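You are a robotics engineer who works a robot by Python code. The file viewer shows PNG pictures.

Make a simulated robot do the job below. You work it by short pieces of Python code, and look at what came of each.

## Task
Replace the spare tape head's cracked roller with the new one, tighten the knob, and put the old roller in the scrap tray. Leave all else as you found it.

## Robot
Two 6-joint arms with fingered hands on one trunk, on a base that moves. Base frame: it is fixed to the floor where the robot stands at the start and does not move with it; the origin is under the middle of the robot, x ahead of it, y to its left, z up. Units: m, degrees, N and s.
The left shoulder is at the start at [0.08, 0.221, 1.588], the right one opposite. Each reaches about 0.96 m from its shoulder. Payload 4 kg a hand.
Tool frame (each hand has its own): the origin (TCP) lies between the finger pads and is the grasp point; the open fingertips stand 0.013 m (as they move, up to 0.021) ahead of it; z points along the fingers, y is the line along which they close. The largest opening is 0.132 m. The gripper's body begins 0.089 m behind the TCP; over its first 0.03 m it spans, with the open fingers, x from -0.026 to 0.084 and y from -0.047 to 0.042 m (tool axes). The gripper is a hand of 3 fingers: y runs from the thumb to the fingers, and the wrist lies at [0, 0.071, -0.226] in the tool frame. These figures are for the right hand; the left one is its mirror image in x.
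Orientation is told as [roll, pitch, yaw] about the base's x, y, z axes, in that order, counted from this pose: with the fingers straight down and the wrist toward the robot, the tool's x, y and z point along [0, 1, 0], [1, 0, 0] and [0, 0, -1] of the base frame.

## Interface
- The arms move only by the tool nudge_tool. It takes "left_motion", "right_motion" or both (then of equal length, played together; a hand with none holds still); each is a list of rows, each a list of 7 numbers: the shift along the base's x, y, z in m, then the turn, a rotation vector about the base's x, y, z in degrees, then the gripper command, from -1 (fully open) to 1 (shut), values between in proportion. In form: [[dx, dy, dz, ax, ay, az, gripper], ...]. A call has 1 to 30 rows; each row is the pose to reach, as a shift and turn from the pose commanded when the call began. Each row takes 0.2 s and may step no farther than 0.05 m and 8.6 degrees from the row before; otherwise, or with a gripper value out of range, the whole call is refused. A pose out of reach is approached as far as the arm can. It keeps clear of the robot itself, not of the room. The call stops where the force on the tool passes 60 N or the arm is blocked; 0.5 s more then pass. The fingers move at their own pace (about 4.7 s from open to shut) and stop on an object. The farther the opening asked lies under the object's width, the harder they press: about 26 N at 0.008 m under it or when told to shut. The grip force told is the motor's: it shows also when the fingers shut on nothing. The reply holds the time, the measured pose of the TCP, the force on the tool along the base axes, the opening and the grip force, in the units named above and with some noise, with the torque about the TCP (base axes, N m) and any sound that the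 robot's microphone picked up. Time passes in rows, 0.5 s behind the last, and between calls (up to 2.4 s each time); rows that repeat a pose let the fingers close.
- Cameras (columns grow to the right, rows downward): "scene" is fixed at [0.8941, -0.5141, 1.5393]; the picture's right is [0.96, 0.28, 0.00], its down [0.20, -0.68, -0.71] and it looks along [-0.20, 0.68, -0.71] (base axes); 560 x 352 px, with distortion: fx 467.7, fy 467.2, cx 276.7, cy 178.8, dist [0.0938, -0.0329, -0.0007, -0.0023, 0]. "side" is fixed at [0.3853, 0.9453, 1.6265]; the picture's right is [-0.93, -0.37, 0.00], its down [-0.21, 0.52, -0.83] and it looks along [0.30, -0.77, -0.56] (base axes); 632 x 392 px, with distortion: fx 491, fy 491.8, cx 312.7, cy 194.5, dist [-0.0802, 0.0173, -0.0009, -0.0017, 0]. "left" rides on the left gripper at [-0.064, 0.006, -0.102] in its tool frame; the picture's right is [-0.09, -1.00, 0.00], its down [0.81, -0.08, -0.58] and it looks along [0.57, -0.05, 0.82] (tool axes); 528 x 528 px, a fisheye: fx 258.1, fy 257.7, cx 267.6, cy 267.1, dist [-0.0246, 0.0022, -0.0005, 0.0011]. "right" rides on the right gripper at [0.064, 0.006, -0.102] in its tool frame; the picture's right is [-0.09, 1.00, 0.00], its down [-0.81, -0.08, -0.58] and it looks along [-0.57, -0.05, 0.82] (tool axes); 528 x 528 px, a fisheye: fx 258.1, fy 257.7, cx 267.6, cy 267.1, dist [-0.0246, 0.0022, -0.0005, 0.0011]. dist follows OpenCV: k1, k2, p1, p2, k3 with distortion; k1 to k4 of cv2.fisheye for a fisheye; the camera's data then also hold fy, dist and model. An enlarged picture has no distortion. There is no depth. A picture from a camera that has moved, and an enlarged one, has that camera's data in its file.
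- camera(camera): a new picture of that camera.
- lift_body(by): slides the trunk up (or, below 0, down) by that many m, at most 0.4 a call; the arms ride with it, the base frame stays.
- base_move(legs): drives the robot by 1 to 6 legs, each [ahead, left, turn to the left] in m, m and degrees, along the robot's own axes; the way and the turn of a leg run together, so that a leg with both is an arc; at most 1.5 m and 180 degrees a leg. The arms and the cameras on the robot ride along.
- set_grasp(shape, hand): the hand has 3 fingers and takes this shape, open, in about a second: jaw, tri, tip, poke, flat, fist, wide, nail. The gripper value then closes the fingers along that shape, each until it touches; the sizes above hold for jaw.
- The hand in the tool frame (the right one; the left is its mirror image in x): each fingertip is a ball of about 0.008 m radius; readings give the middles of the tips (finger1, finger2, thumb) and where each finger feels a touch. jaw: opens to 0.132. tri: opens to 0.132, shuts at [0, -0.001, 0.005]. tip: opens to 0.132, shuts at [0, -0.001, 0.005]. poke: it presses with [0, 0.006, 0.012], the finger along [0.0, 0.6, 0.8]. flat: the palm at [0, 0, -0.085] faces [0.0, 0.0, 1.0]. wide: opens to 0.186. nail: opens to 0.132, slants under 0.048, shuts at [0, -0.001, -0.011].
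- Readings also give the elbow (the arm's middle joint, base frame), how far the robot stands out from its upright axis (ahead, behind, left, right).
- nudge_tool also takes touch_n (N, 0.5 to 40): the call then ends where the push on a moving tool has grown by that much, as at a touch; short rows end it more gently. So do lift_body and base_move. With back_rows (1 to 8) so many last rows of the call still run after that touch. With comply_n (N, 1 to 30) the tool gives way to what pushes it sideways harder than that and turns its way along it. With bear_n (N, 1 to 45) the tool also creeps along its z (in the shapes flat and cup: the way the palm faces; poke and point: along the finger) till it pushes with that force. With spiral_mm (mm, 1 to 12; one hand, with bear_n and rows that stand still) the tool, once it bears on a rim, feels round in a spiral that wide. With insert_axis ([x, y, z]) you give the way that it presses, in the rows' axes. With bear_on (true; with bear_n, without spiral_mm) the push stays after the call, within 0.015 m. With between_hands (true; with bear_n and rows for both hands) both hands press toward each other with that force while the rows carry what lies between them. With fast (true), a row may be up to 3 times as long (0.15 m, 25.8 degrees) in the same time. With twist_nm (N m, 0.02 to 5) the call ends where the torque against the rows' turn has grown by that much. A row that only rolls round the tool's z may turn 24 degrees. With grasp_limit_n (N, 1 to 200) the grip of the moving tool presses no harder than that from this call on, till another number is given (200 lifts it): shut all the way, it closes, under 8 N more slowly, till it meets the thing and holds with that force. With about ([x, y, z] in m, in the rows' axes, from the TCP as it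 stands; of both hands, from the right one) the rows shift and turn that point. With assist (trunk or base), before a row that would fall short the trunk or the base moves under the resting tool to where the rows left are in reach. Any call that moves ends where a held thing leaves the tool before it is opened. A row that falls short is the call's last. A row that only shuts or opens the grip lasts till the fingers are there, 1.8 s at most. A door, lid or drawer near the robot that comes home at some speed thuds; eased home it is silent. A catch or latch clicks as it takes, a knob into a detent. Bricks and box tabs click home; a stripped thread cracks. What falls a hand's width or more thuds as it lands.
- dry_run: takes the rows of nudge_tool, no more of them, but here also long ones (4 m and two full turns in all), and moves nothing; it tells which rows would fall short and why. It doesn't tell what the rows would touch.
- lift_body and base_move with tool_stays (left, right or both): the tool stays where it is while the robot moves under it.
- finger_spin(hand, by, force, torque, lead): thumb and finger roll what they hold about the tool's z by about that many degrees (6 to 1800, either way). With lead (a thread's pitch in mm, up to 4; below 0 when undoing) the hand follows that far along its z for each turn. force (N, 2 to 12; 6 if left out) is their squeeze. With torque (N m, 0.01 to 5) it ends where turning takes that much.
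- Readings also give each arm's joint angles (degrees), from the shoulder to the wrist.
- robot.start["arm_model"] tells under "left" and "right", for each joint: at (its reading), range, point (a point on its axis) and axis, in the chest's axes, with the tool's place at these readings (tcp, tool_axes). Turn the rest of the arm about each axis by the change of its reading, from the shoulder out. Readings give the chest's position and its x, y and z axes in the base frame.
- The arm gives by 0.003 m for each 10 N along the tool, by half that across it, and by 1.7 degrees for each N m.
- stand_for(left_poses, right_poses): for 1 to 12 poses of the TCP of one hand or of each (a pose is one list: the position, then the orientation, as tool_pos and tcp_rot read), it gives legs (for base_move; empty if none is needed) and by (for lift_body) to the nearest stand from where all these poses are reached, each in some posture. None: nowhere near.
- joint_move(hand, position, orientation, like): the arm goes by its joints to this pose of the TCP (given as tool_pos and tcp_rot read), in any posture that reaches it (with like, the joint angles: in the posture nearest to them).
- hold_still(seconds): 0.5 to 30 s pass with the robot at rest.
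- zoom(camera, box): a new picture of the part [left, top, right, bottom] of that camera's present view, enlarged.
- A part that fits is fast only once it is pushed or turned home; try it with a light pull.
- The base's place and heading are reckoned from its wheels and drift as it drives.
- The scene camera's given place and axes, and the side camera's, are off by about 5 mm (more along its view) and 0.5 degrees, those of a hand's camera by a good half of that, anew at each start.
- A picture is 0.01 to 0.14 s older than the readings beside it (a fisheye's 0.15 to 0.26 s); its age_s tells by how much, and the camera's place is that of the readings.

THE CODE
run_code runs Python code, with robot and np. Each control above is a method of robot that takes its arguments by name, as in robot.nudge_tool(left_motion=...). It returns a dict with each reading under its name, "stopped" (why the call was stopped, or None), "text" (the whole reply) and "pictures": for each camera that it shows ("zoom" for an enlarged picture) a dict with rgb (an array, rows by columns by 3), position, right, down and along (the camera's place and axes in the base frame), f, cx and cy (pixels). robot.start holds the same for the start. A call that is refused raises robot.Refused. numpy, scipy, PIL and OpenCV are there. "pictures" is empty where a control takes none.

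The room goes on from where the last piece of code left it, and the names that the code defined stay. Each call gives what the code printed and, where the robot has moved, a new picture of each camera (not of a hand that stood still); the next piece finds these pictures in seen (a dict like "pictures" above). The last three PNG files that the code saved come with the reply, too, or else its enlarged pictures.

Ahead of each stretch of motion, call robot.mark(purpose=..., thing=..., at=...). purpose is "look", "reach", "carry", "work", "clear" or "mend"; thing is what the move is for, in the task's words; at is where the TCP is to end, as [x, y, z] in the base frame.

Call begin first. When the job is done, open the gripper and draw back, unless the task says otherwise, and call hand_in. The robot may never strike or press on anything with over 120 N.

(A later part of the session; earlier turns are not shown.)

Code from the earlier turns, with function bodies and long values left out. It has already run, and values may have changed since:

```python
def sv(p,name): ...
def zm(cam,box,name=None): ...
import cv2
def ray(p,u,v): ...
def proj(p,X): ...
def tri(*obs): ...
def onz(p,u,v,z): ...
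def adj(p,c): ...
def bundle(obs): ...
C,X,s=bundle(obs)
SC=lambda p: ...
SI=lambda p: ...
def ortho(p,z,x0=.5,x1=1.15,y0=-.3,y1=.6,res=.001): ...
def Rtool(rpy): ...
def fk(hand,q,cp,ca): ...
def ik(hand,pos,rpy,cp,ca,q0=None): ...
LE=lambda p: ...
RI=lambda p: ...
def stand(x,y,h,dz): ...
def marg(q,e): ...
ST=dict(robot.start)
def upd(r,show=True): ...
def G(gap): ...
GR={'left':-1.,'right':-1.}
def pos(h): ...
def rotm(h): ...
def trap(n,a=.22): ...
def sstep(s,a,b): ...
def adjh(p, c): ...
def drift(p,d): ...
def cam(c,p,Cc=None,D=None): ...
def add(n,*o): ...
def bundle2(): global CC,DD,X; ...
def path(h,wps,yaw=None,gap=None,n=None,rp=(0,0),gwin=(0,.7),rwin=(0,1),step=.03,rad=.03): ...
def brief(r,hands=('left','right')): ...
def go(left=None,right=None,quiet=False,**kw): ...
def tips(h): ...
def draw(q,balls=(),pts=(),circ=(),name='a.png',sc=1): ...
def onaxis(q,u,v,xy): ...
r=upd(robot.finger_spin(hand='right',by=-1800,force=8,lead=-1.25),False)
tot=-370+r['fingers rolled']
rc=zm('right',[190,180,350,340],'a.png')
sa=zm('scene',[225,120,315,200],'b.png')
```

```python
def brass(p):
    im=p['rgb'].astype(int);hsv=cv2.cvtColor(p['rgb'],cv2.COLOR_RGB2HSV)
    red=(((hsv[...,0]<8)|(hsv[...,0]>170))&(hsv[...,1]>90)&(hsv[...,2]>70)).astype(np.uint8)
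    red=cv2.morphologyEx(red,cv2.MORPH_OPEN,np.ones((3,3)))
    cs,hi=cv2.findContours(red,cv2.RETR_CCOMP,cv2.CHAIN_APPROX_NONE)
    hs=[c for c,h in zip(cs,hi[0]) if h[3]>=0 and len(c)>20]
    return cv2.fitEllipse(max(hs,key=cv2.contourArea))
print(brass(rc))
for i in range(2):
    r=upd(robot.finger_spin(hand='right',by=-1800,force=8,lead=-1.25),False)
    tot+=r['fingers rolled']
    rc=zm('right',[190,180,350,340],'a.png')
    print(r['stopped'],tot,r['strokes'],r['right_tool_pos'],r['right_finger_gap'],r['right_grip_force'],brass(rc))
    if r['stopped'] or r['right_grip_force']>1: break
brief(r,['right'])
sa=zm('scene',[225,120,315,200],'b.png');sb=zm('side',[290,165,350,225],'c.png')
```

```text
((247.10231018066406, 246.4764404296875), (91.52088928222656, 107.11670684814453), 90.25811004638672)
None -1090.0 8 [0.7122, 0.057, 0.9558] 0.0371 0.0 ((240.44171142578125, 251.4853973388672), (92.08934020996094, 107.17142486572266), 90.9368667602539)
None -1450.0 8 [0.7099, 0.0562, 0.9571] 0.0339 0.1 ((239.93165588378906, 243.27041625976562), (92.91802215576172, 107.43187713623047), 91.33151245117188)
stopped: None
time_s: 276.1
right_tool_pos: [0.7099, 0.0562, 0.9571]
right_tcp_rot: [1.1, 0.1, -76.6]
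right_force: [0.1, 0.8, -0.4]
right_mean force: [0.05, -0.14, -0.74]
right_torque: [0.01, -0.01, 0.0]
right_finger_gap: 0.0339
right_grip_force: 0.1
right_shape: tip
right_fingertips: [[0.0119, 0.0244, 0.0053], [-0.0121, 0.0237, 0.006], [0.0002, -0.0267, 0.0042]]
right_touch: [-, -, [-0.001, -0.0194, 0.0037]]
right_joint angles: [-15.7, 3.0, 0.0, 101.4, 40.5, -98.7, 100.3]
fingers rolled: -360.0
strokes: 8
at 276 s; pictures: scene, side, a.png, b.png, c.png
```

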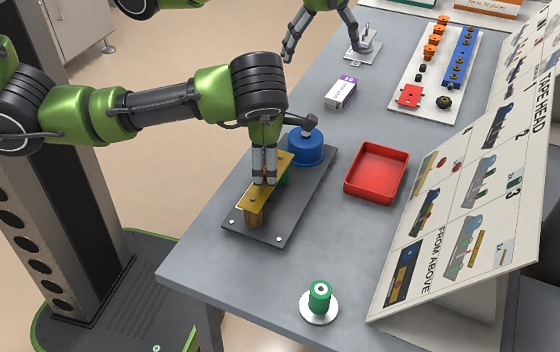

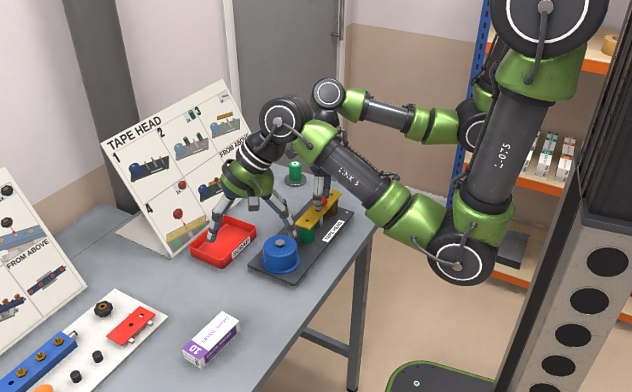

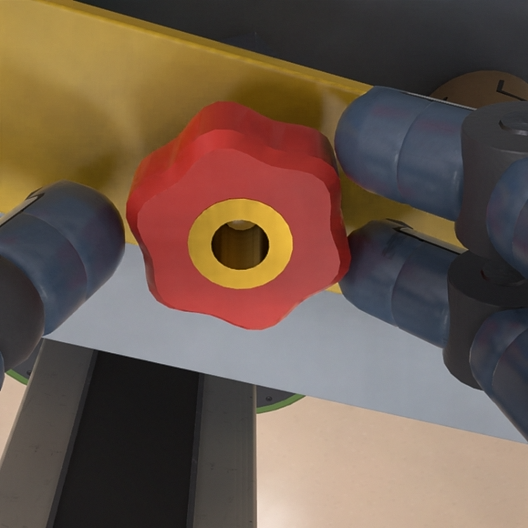

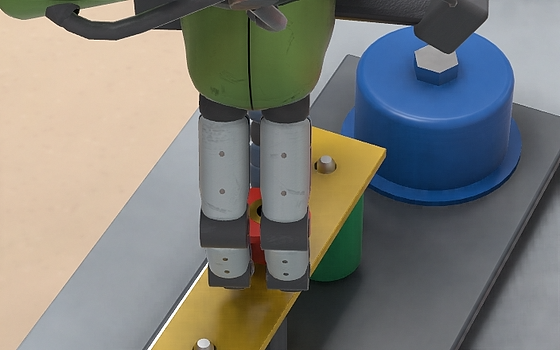

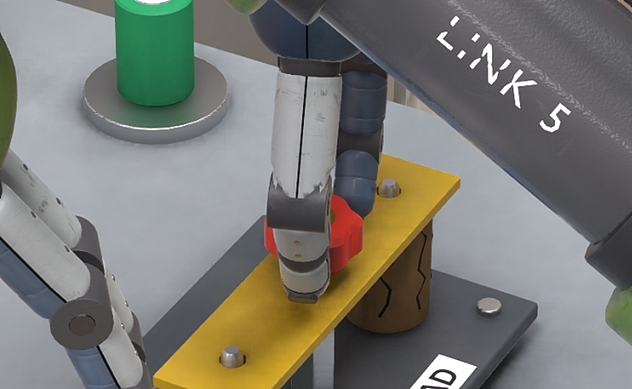

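```python
KX=np.array([.7103,.0574])
def spin_on(n,by=-1800,lead=-1.25,**kw):
    global tot,rc,r
    for i in range(n):
        if np.hypot(*ST['right_tcp_rot'][:2])>1.0 or np.linalg.norm(pos('right')[:2]-KX)>.0025:
            go(right=path('right',[[*KX,pos('right')[2]+(.0005 if by<0 else 0)]],yaw=ST['right_tcp_rot'][2],gap=.039,n=1),quiet=True)
        r=upd(robot.finger_spin(hand='right',by=by,lead=lead,**kw),False)
        tot+=r['fingers rolled']
        rc=zm('right',[190,180,350,340],'a.png')
        print(r['stopped'],tot,r['strokes'],r['right_tool_pos'],r['right_tcp_rot'],r['right_finger_gap'],r['right_grip_force'],np.round(np.hstack(brass(rc)),1))
        if r['stopped'] or r['right_grip_force']>1: break
    brief(r,['right'])
spin_on(2,force=8)
sa=zm('scene',[225,120,315,200],'b.png');sb=zm('side',[290,165,350,225],'c.png')
```

```text
None ('right', [0.7111, 0.0573, 0.9569], [0.2, -0.1, 0.7], 0.0394)
it has come off its thread and is still held -1600.0 3 [0.7104, 0.0577, 0.9632] [0.4, 0.2, -76.9] 0.027 8.0 [252.6 242.4  92.6 107.8  86.4]
stopped: it has come off its thread and is still held
time_s: 298.2
right_tool_pos: [0.7104, 0.0577, 0.9632]
right_tcp_rot: [0.4, 0.2, -76.9]
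right_force: [-0.3, 0.2, 0.3]
right_torque: [0.02, 0.01, 0.0]
right_finger_gap: 0.027
right_grip_force: 8.0
right_shape: tip
right_fingertips: [[0.0117, 0.0214, 0.0053], [-0.0122, 0.0217, 0.005], [0.0006, -0.0223, 0.0027]]
right_touch: [[0.011, 0.0154, 0.0051], [-0.0074, 0.0173, 0.0048], [0.0013, -0.0143, 0.0043]]
right_joint angles: [-15.8, 3.4, 0.0, 101.9, 40.9, -99.7, 101.6]
fingers rolled: -150.0
strokes: 3
stopped: it has come off its thread and is still held
at 298 s; pictures: scene, right, side, a.png, b.png, c.png
```

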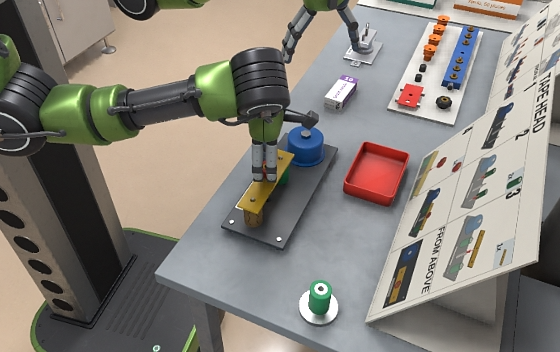

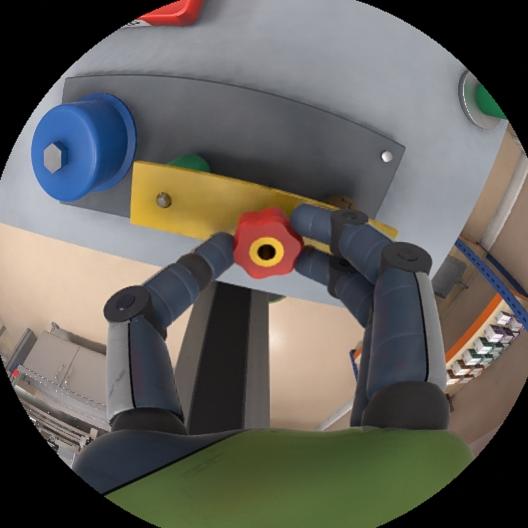

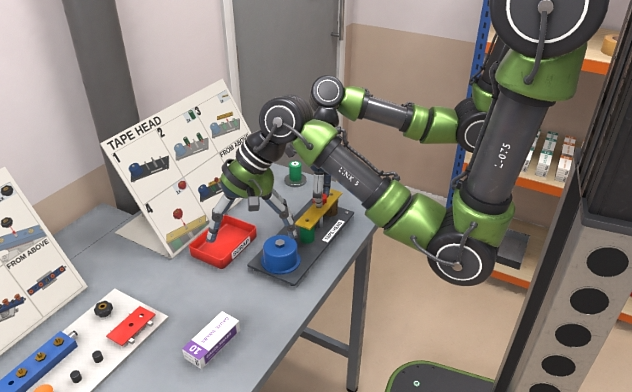

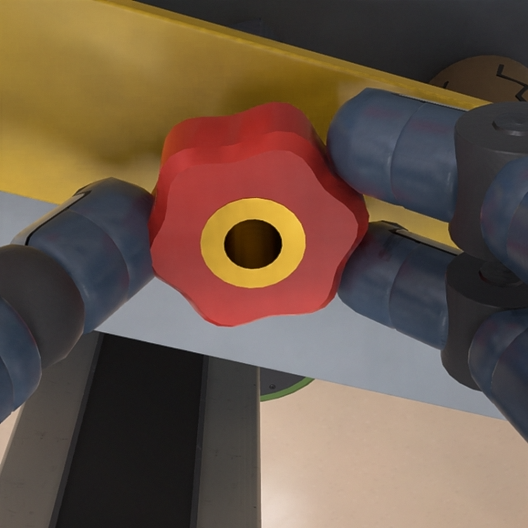

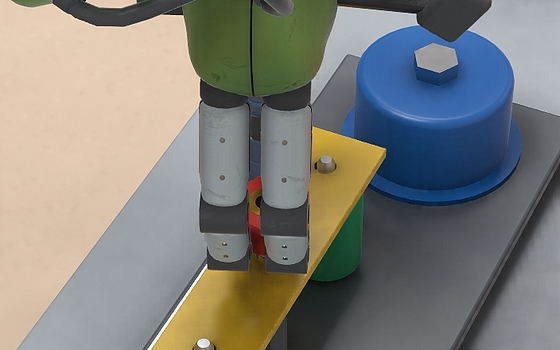

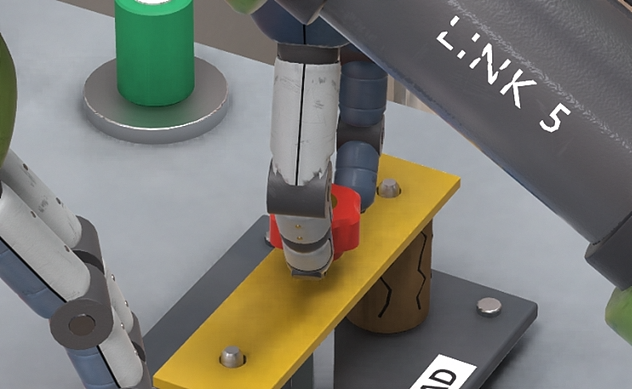

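```python
knob_off=dict(pos=pos('right'),rot=ST['right_tcp_rot'],ell=brass(rc))
GR['right']=1.
n=20
rR=path('right',[[.7104,.0577,1.0],[.70,-.097,1.0],[.70,-.097,.888]],yaw=-85,n=n,rwin=(.25,.9))
rL=path('left',[[.7102,.058,1.035],[.7102,.058,.985]],yaw=-188.1,gap=.062,n=16,gwin=(0,.9),rwin=(.1,.9),rad=.05)
rL=[[0,0,0,0,0,0,GR['left']]]*4+rL
d=robot.dry_run(left_motion=rL,right_motion=rR)['text'];print(d)
if 'fall short' not in d:
    robot.mark(purpose='carry',thing='knob',at=[.70,-.097,.879])
    r=go(left=rL,right=rR,grasp_limit_n=8)
    rc=zm('right',[190,180,350,340],'a.png');print(brass(rc))
    lb=zm('left',[180,90,360,330],'b.png');sa=zm('scene',[215,130,325,300],'c.png')
```

```text
every row is in reach
left fingertips at the last pose, as now bent (base frame): [[0.638, 0.08, 0.981], [0.635, 0.056, 0.981], [0.784, 0.047, 0.982]]
right fingertips at the last pose, as now bent (base frame): [[0.714, -0.117, 0.883], [0.69, -0.119, 0.883], [0.698, -0.076, 0.885]]
stopped: None
time_s: 302.7
left_tool_pos: [0.7097, 0.0576, 0.9866]
left_tcp_rot: [-0.2, 0.0, 171.9]
left_force: [-0.4, -1.0, 0.5]
left_torque: [0.0, -0.01, -0.05]
left_finger_gap: 0.0621
left_grip_force: 0.1
left_shape: jaw
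left_fingertips: [[-0.0125, 0.0392, 0.0048], [0.0119, 0.0388, 0.0059], [-0.0009, -0.04, 0.0041]]
left_joint angles: [-40.1, 2.9, 0.0, 106.4, -20.9, -75.0, -148.8]
right_tool_pos: [0.6986, -0.098, 0.8878]
right_tcp_rot: [-0.1, 0.0, -84.7]
right_force: [-0.2, 0.1, 0.3]
right_torque: [0.0, 0.01, -0.01]
right_finger_gap: 0.027
right_grip_force: 8.6
right_shape: tip
right_fingertips: [[0.0117, 0.0214, 0.0053], [-0.0122, 0.0217, 0.005], [0.0006, -0.0223, 0.0027]]
right_touch: [[0.0104, 0.0155, 0.0051], [-0.0065, 0.0164, 0.0056], [0.0009, -0.0148, 0.0042]]
right_joint angles: [7.2, -1.9, 0.0, 95.4, 39.7, -100.7, 82.6]
left joints allow a turn about the tool's z of: [20.0, -70.0]
right joints allow a turn about the tool's z of: [80.0, -20.0]
((252.5919189453125, 242.4005889892578), (92.16072082519531, 107.26289367675781), 87.16914367675781)
at 303 s; pictures: scene, right, left, side, a.png, b.png, c.png
```

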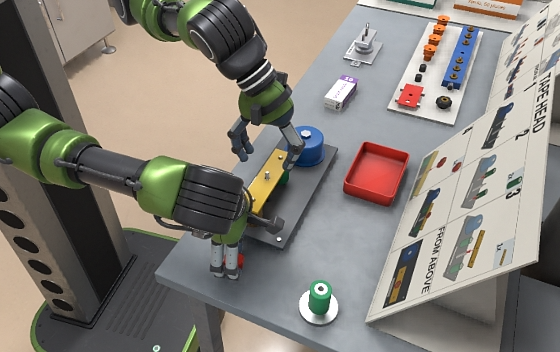

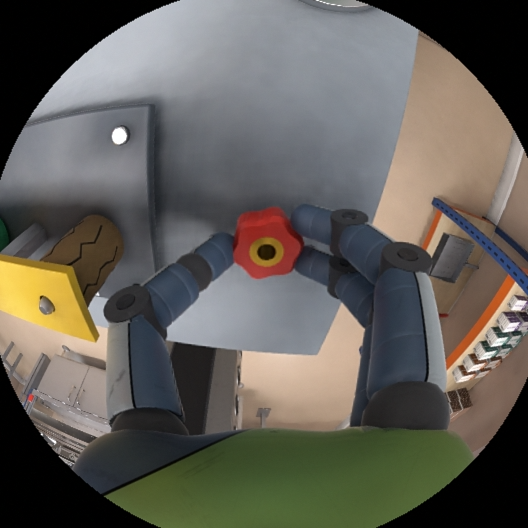

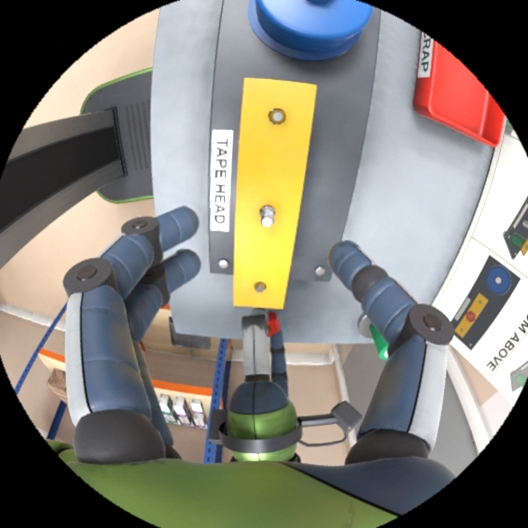

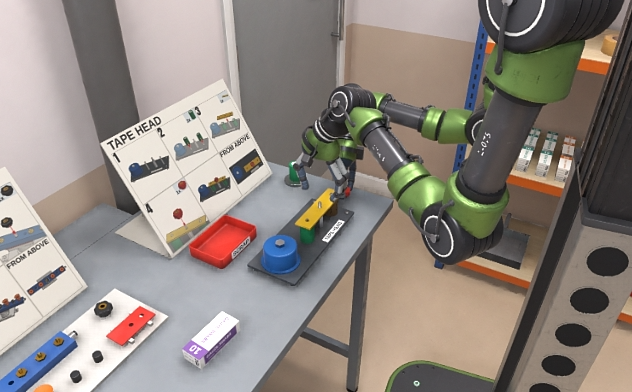

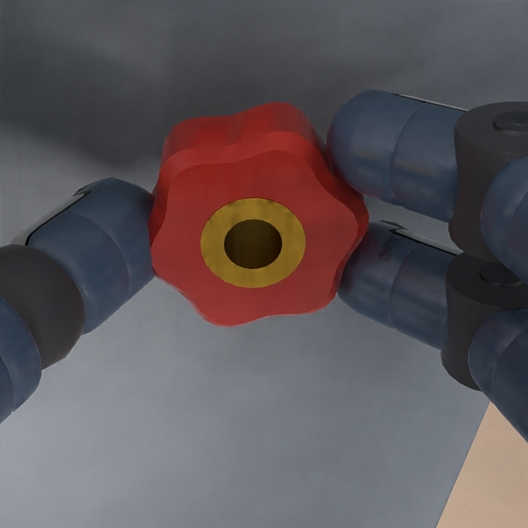

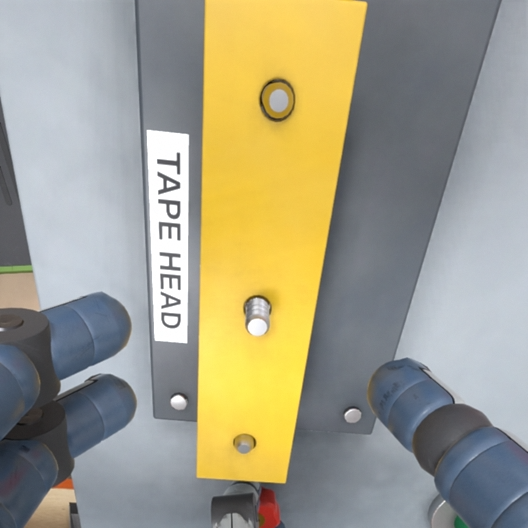

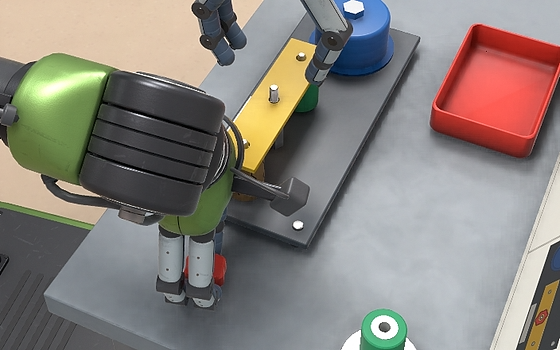

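```python
lb1=lb
ss=zm('scene',[240,145,300,205],'a.png');sd=zm('side',[295,185,345,230],'b.png')
re=zm('right',[0,90,170,350],'c.png');PR2=seen['right']
print(proj(cam('R',re),[X[k] for k in('pinB','riv_far','pc_far_B','pc_near_B')]))
print(proj(cam('L',lb),[X[k] for k in('pinB','pinG','riv_far','riv_near','pc_far_B','pc_near_B')]))
robot.mark(purpose='carry',thing='knob',at=[.699,-.098,.879])
r=go(right=[[0,0,-.0015*(i+1),0,0,0,1] for i in range(10)],touch_n=2.5)
```

```text
[[161.9246 460.7218]
 [263.0416 286.4749]
 [206.7853 421.9594]
 [244.5172 485.7027]]
[[243.9631 445.9811]
 [278.4834  97.6099]
 [352.3246 414.335 ]
 [178.5242 401.3706]
 [284.5498 481.1853]
 [195.8307 474.7902]]
stopped: stopped in row 10 (right hand): the force on the tool changed by as much as was asked; the commanded pose now lies on the row's line, as far along as the tool got
time_s: 305.1
right_tool_pos: [0.6996, -0.098, 0.8768]
right_tcp_rot: [-0.1, 0.0, -84.7]
right_force: [0.1, -0.7, -0.2]
right_torque: [-0.04, 0.02, 0.03]
right_finger_gap: 0.027
right_grip_force: 8.2
right_shape: tip
right_fingertips: [[0.0117, 0.0214, 0.0053], [-0.0122, 0.0217, 0.005], [0.0006, -0.0223, 0.0027]]
right_touch: [[0.0116, 0.0152, 0.0042], [-0.0062, 0.0171, 0.0051], [0.0006, -0.0154, 0.0032]]
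right_joint angles: [7.1, -1.8, 0.0, 93.5, 39.5, -99.3, 81.5]
right joints allow a turn about the tool's z of: [80.0, -30.0]
stopped in row 10 (right hand): the force on the tool changed by as much as was asked; the commanded pose now lies on the row's line, as far along as the tool got
at 305 s; pictures: scene, right, side, a.png, b.png, c.png
```

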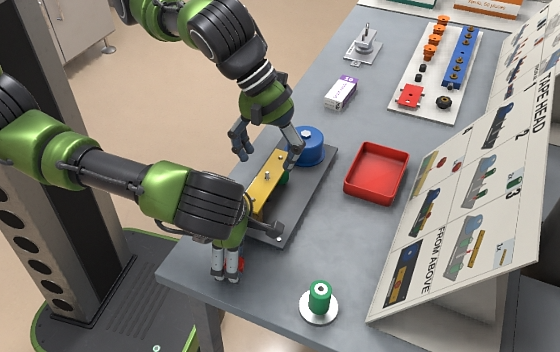

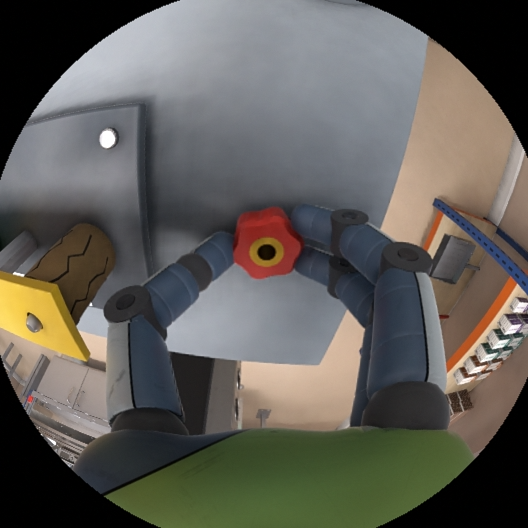

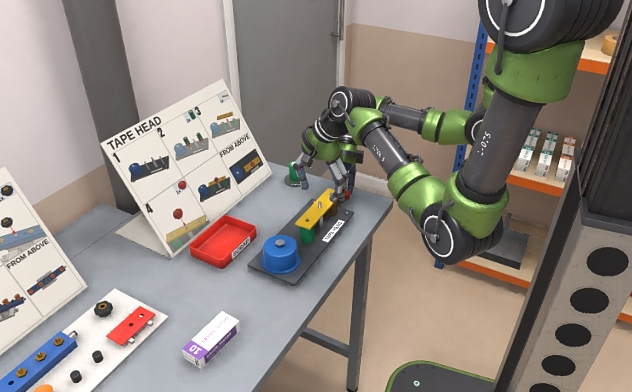

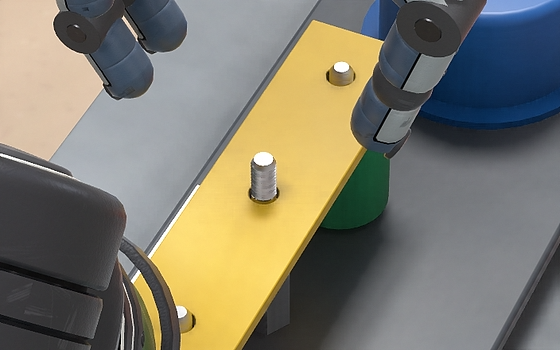

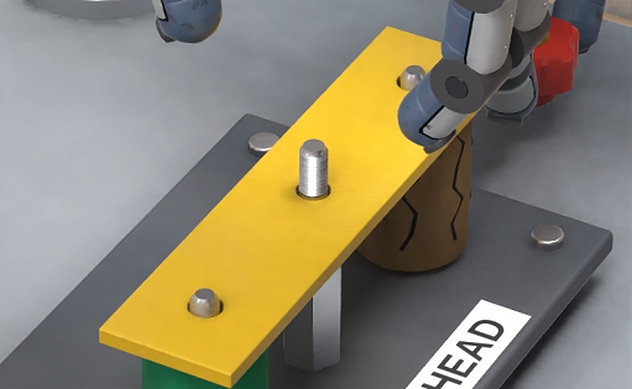

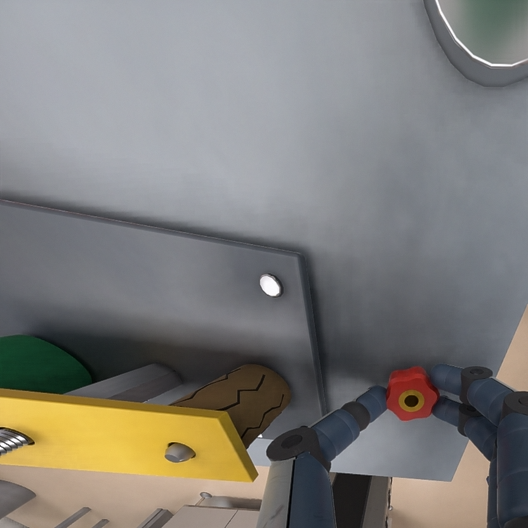

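```python
knob_park=dict(pos=pos('right'),rot=ST['right_tcp_rot'])
for i in range(4):
    rr=robot.camera(camera='left');print(rr['pictures']['left']['position'],rr['pictures']['left']['along'],list(rr.keys())[:6])
lb=zm('left',[180,60,360,330],'a.png');re=zm('right',[0,90,170,370],'b.png')
print(proj(cam('R',re),[X[k] for k in('pinB','riv_far','pc_far_B','pc_near_B')]))
print(proj(cam('L',lb),[X[k] for k in('pinB','pinG','riv_far','riv_near','pc_far_B','pc_near_B')]))
print(ST['left_tool_pos'])
draw(cam('L',lb),tips('left'),[X[k] for k in('pinB','pinG','riv_far','riv_near','pc_far_B','pc_near_B','pc_far_G','pc_near_G')],name='a.png',sc=2)
draw(cam('R',re),tips('right'),[X[k] for k in('pinB','riv_far','pc_far_B','pc_near_B','bp_far_R')],name='b.png',sc=2)
```

```text
[0.7136 0.1213 1.0876] [-0.0281 -0.5709 -0.8206] ['stopped', 'text', 'taken', 'pictures']
[0.7136 0.1213 1.0876] [-0.0281 -0.5709 -0.8206] ['stopped', 'text', 'taken', 'pictures']
[0.7136 0.1213 1.0876] [-0.0281 -0.5709 -0.8206] ['stopped', 'text', 'taken', 'pictures']
[0.7136 0.1213 1.0876] [-0.0281 -0.5709 -0.8206] ['stopped', 'text', 'taken', 'pictures']
[[ 82.1586 310.8278]
 [158.2297 183.5134]
 [113.0253 283.7256]
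 [145.2564 325.5369]]
[[246.378  460.6794]
 [274.3125 175.6203]
 [335.2385 434.7684]
 [192.9361 424.1429]
 [279.6475 489.4931]
 [207.0185 484.2537]]
[0.71, 0.0577, 0.9867]
at 305 s; pictures: a.png, b.png
```

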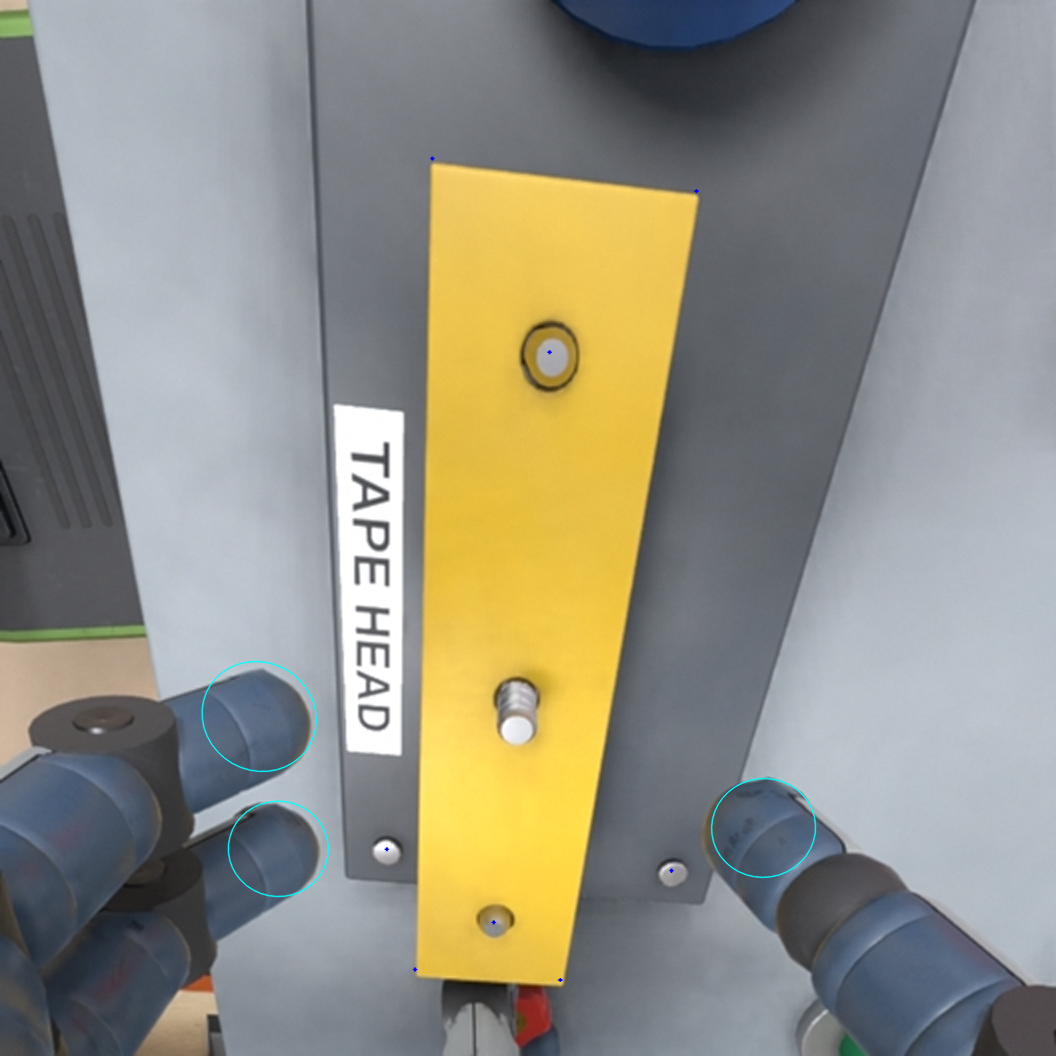

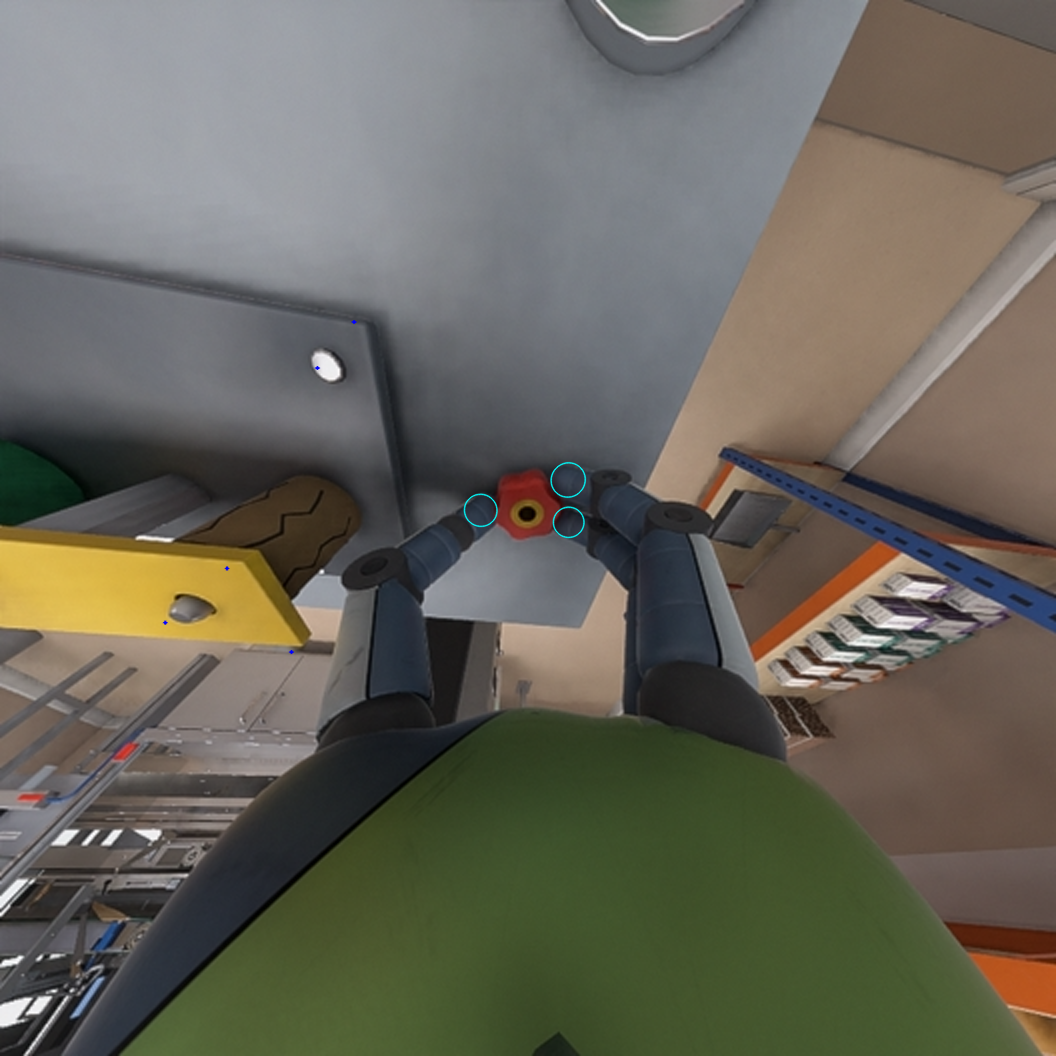

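```python
h=lambda u,v:((u+.5)/2-.5,(v+.5)/2-.5)
add('pinB',('R',re,*h(180,612)),('L',lb,*h(494,927)))
add('pinG',('L',lb,*h(552,358)))
add('riv_far',('R',re,*h(326,365)),('L',lb,*h(672,873)))
add('riv_near',('L',lb,*h(386,852)))
add('pc_far_B',('R',re,*h(241,560)),('L',lb,*h(563,986)))
add('pc_near_B',('R',re,*h(301,646)),('L',lb,*h(416,976)))
add('pc_far_G',('L',lb,*h(698,195)))
add('pc_near_G',('L',lb,*h(432,163)))
add('stud',('L',lb,*h(516,731)),('scene',ss,263.5,159),('side',sd,314,146))
bundle2()
```

```text
cost 54.011203738580576 drift [-0.0013  0.0017 -0.0043]
[[ 0.0023 -0.003   0.0048 -0.0353 -0.377   0.522 ]
 [-0.0063 -0.0024 -0.0032  0.2668  0.1164 -0.0937]
 [-0.0024 -0.002   0.0036 -0.1796  0.139  -0.1235]
 [ 0.0007  0.0043 -0.0012  0.1405  0.6999 -0.0058]]
knob [0.7085 0.0579 0.9558] [0.6 0.5 1.8]
pinG [0.7167 0.1175 0.9387] [0.6 0.5 1.8]
pinB [ 0.7001 -0.0009  0.9385] [0.6 0.5 1.8]
pc_far_G [0.7393 0.1365 0.9348] [0.6 0.4 1.8]
pc_near_G [0.7    0.1418 0.9343] [0.6 0.4 1.8]
hex [0.7445 0.2069 0.9322] [0.6 0.5 1.8]
bp_far_L [0.8091 0.2443 0.8771] [0.7 0.7 2. ]
bp_near_L [0.6873 0.2617 0.8766] [0.7 0.7 2.1]
riv_near [ 0.6624 -0.016   0.881 ] [0.6 0.5 1.9]
riv_far [ 0.7568 -0.0295  0.8807] [0.5 0.5 1.9]
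new [ 0.8522 -0.1295  0.9189] [0.7 0.8 2. ]
bp_near_R [ 0.6468 -0.0282  0.8772] [0.8 0.7 2.1]
bp_far_R [ 0.769  -0.0446  0.8781] [0.7 0.7 2.1]
tabc [ 0.57   -0.1427  0.8599] [1.  0.8 2.2]
pc_far_B [ 0.7169 -0.0257  0.9348] [0.6 0.5 1.9]
pc_near_B [ 0.6774 -0.0201  0.9348] [0.7 0.5 1.9]
stud [0.7083 0.058  0.9501] [0.6 0.5 1.8]
[('pinB', 'R', np.float64(1.3)), ('riv_far', 'right', np.float64(1.0)), ('riv_far', 'R', np.float64(1.6)), ('new', 'right', np.float64(0.9)), ('pc_far_B', 'R', np.float64(0.8)), ('pc_far_B', 'R', np.float64(1.0)), ('pc_near_B', 'R', np.float64(0.8)), ('pc_near_B', 'R', np.float64(0.9))]
at 305 s; pictures: none, as the robot has not moved
```

```python
rR=[[0,0,0,0,0,0,G(.048)]]
r=None
robot.mark(purpose='clear',thing='knob',at=[.70,-.098,.877])
r=go(right=rR,quiet=True)
rk=zm('right',[190,180,350,340]);print(brass(rk))
robot.mark(purpose='reach',thing='plate of the tape head',at=[.7092,.058,.937])
r=go(left=path('left',[[.7092,.058,.937]],yaw=171.95,gap=.054,n=7),right=path('right',[[.6996,-.098,.965]],yaw=-100,n=7,rwin=(.3,1)))
```

```text
None ('right', [0.6999, -0.0983, 0.8765], [-0.2, 0.2, -0.2], 0.0468)
((252.38125610351562, 239.83958435058594), (91.9545669555664, 107.41527557373047), 89.57963562011719)
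stopped: None
time_s: 308.6
left_tool_pos: [0.7093, 0.0577, 0.9369]
left_tcp_rot: [-0.2, 0.0, 171.9]
left_force: [0.3, -0.8, 0.1]
left_torque: [0.03, -0.01, 0.0]
left_finger_gap: 0.0542
left_grip_force: 0.1
left_shape: jaw
left_fingertips: [[-0.0115, 0.0347, 0.0045], [0.0123, 0.0343, 0.0046], [0.0006, -0.0358, 0.0041]]
left_joint angles: [-40.1, 1.8, 0.0, 99.5, -21.9, -67.4, -145.7]
right_tool_pos: [0.6991, -0.0971, 0.9649]
right_tcp_rot: [0.1, 0.1, -100.4]
right_force: [-0.4, 0.2, 0.0]
right_torque: [0.0, 0.02, 0.01]
right_finger_gap: 0.0479
right_grip_force: 0.0
right_shape: tip
right_fingertips: [[0.0122, 0.0325, 0.0047], [-0.0132, 0.0324, 0.0047], [0.0002, -0.0333, 0.004]]
right_joint angles: [7.4, -3.9, 0.0, 110.5, 40.9, -100.8, 102.9]
left joints allow a turn about the tool's z of: [20.0, -80.0]
right joints allow a turn about the tool's z of: [70.0, -20.0]
at 309 s; pictures: scene, right, left, side, 089_zoom.png
```

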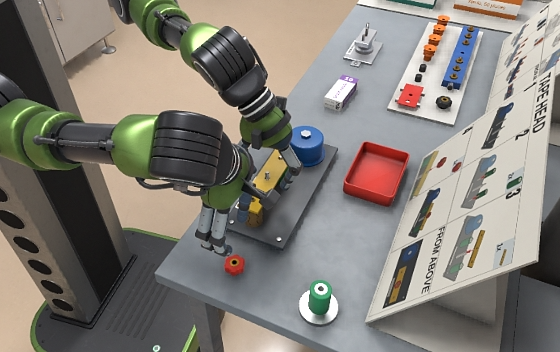

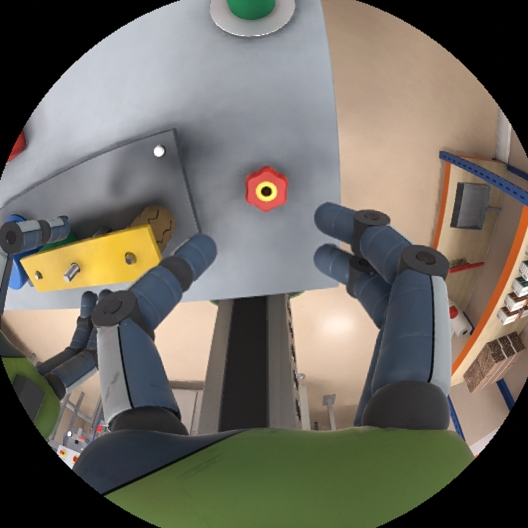

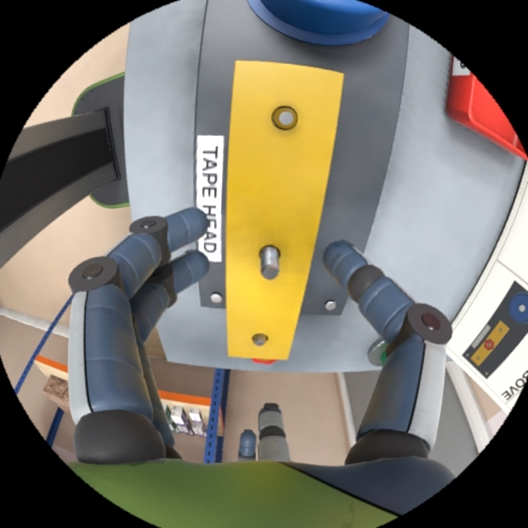

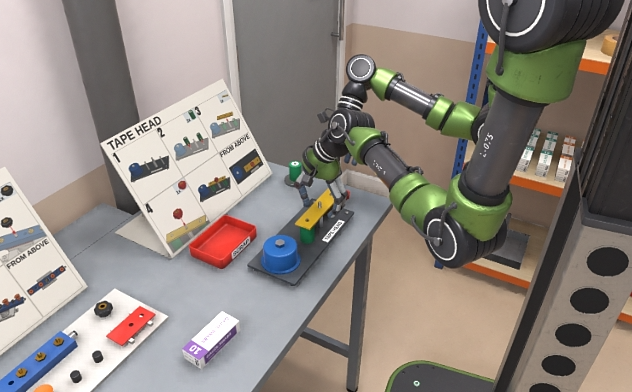

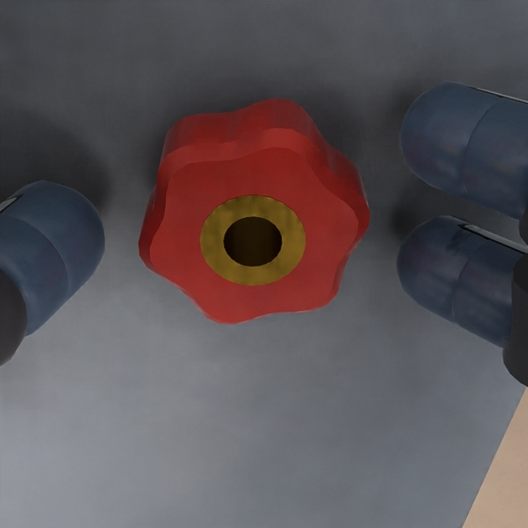

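```python
lc=zm('left',[170,160,370,330],'a.png');ss=zm('scene',[235,145,305,205],'b.png');sd=zm('side',[292,180,348,232],'c.png')
print(tips('left'))
```

```text
[[0.6766 0.074  0.9324]
 [0.6736 0.0504 0.9323]
 [0.7447 0.0521 0.9328]]
at 309 s; pictures: a.png, b.png, c.png
```

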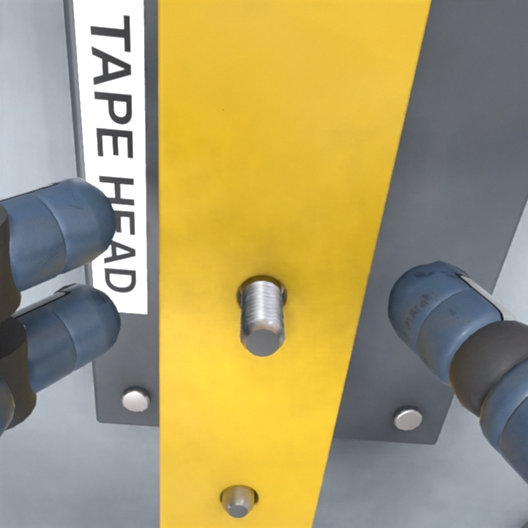

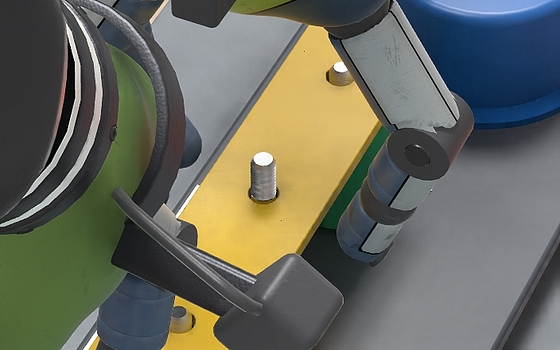

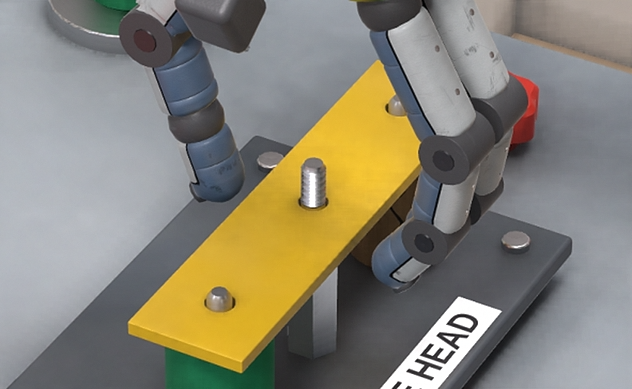

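```python
K4=[X[k] for k in('stud','pinB','pinG','riv_far','riv_near','pc_far_G','pc_near_G')]
draw(cam('L',lc),tips('left'),K4,name='a.png',sc=2)
draw(cam('scene',ss),tips('left'),K4,name='b.png',sc=2)
draw(cam('side',sd),tips('left'),K4,name='c.png',sc=2)
```

```text
at 309 s; pictures: a.png, b.png, c.png
```

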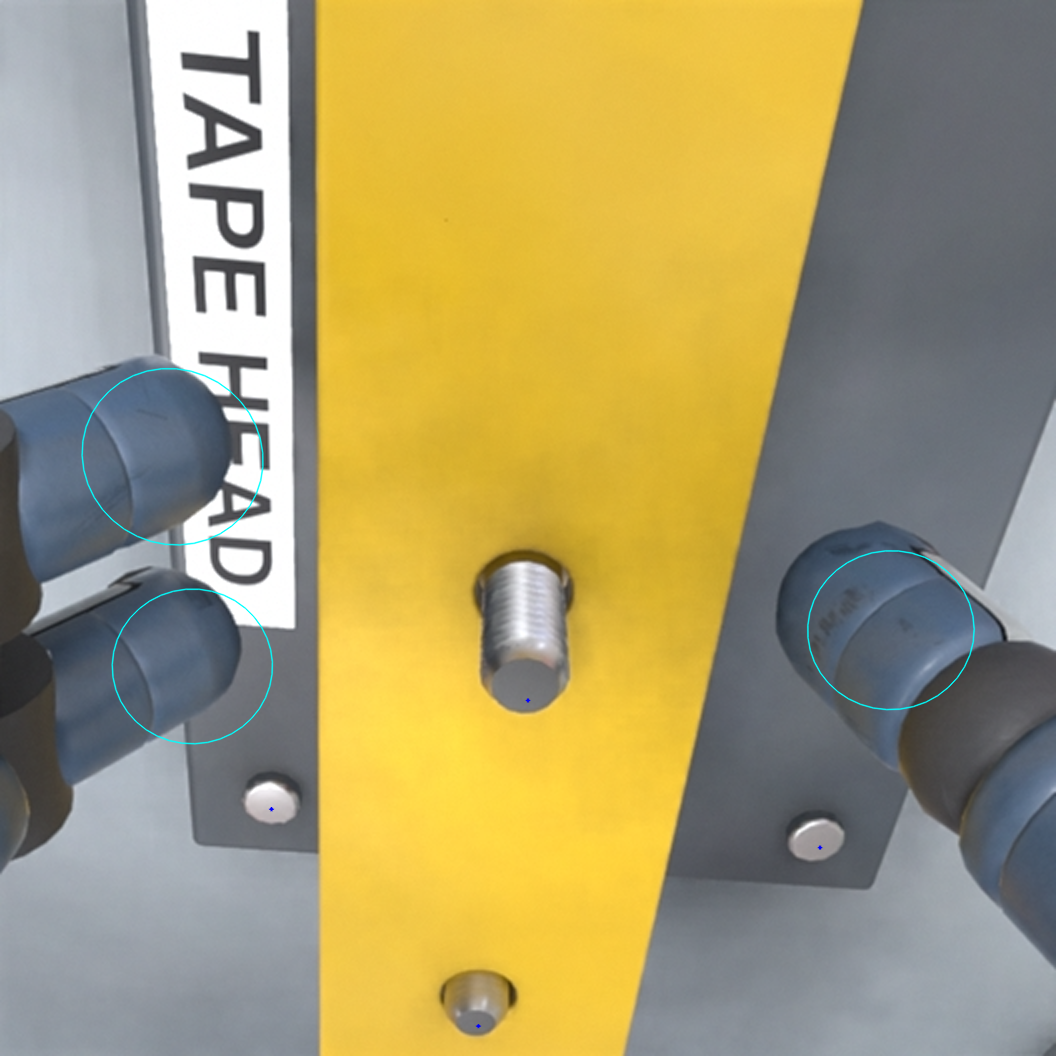

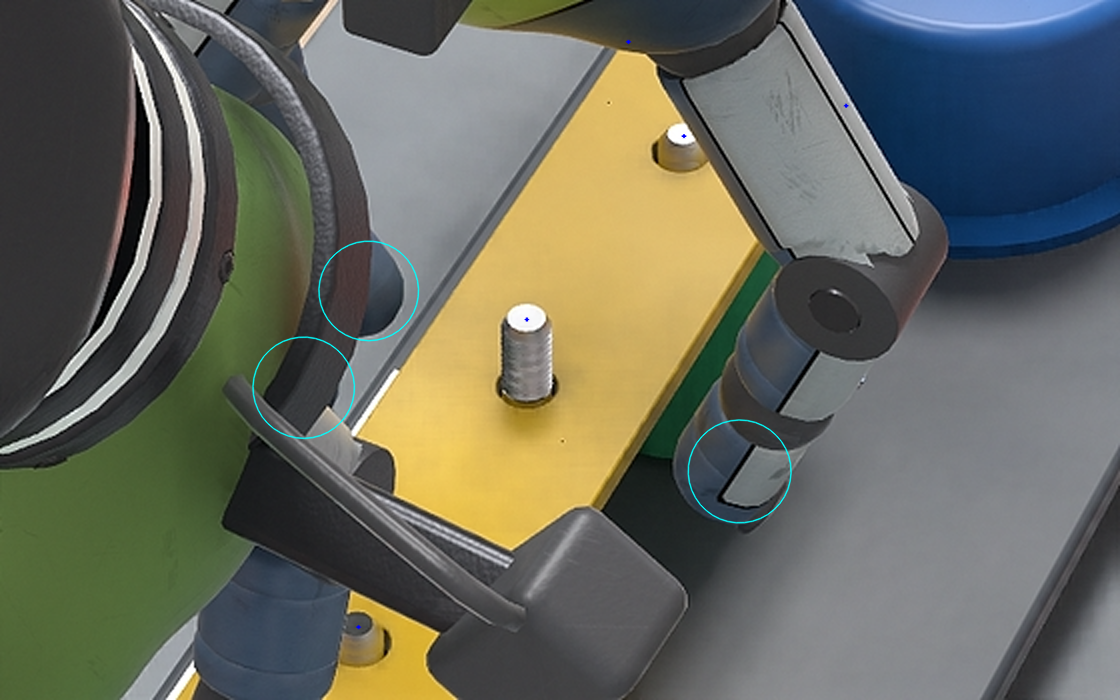

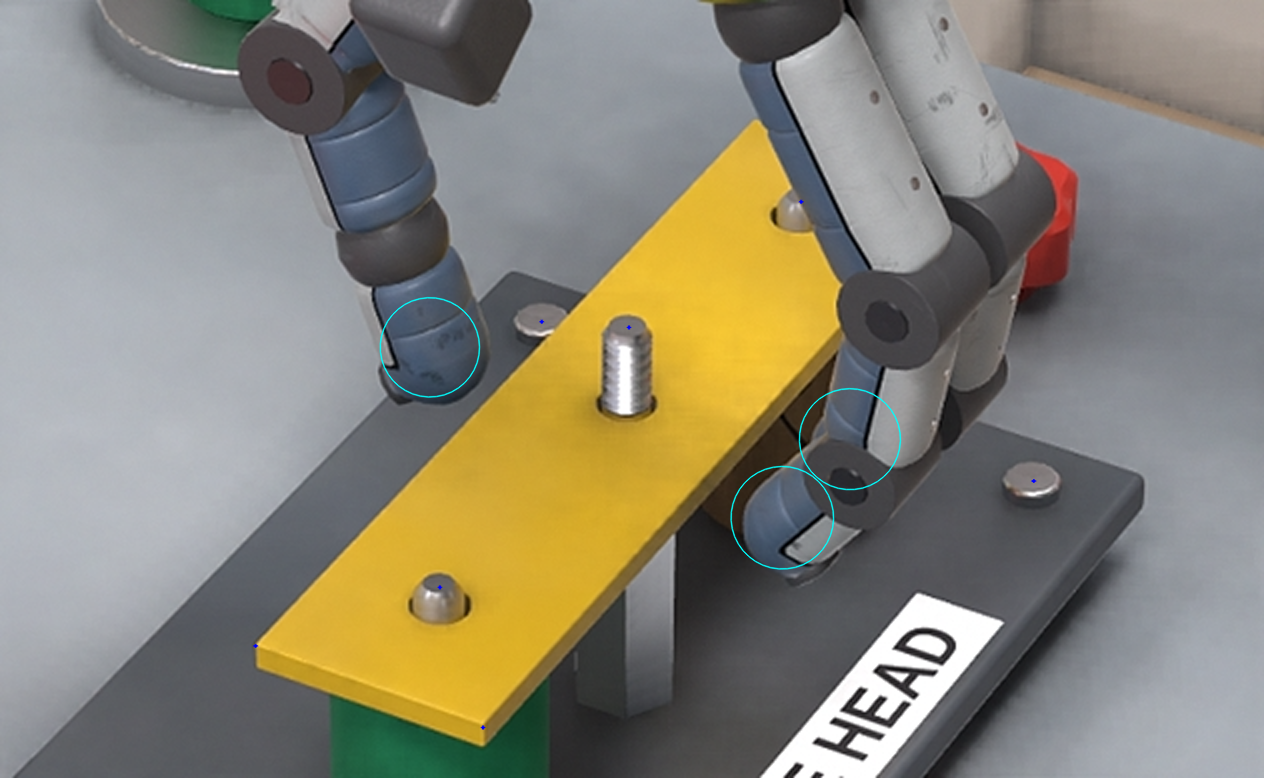

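```python
robot.mark(purpose='reach',thing='plate of the tape head',at=[.7107,.0576,.937])
r=go(left=[[.0013,-.0002,0,0,0,0,G(.049)],[.0013,-.0002,0,0,0,0,1],[.0013,-.0002,0,0,0,0,1]],grasp_limit_n=12)
plate_home=dict(pos=pos('left'),rot=ST['left_tcp_rot'])
lh=zm('left',[200,80,360,360],'a.png');LH=robot.camera(camera='left')['pictures']['left'];ss=zm('scene',[235,145,305,205],'b.png');sd=zm('side',[292,180,348,232],'c.png');ss_home,sd_home=ss,sd
```

```text
stopped: None
time_s: 310.0
left_tool_pos: [0.7112, 0.0573, 0.9359]
left_tcp_rot: [-0.2, 0.0, 171.9]
left_force: [-0.1, -0.3, 0.1]
left_mean force: [0.01, -0.13, -0.18]
left_torque: [0.01, 0.01, -0.02]
left_finger_gap: 0.0368
left_grip_force: 12.6
left_shape: jaw
left_fingertips: [[-0.0124, 0.027, 0.0047], [0.0119, 0.0263, 0.0048], [0.0, -0.0261, 0.0033]]
left_touch: [[-0.0125, 0.0199, 0.0051], [0.0126, 0.02, 0.0042], [-0.0006, -0.02, 0.004]]
left_joint angles: [-40.0, 2.0, 0.0, 99.2, -21.9, -67.3, -145.8]
left joints allow a turn about the tool's z of: [20.0, -80.0]
at 310 s; pictures: scene, left, side, a.png, b.png, c.png
```

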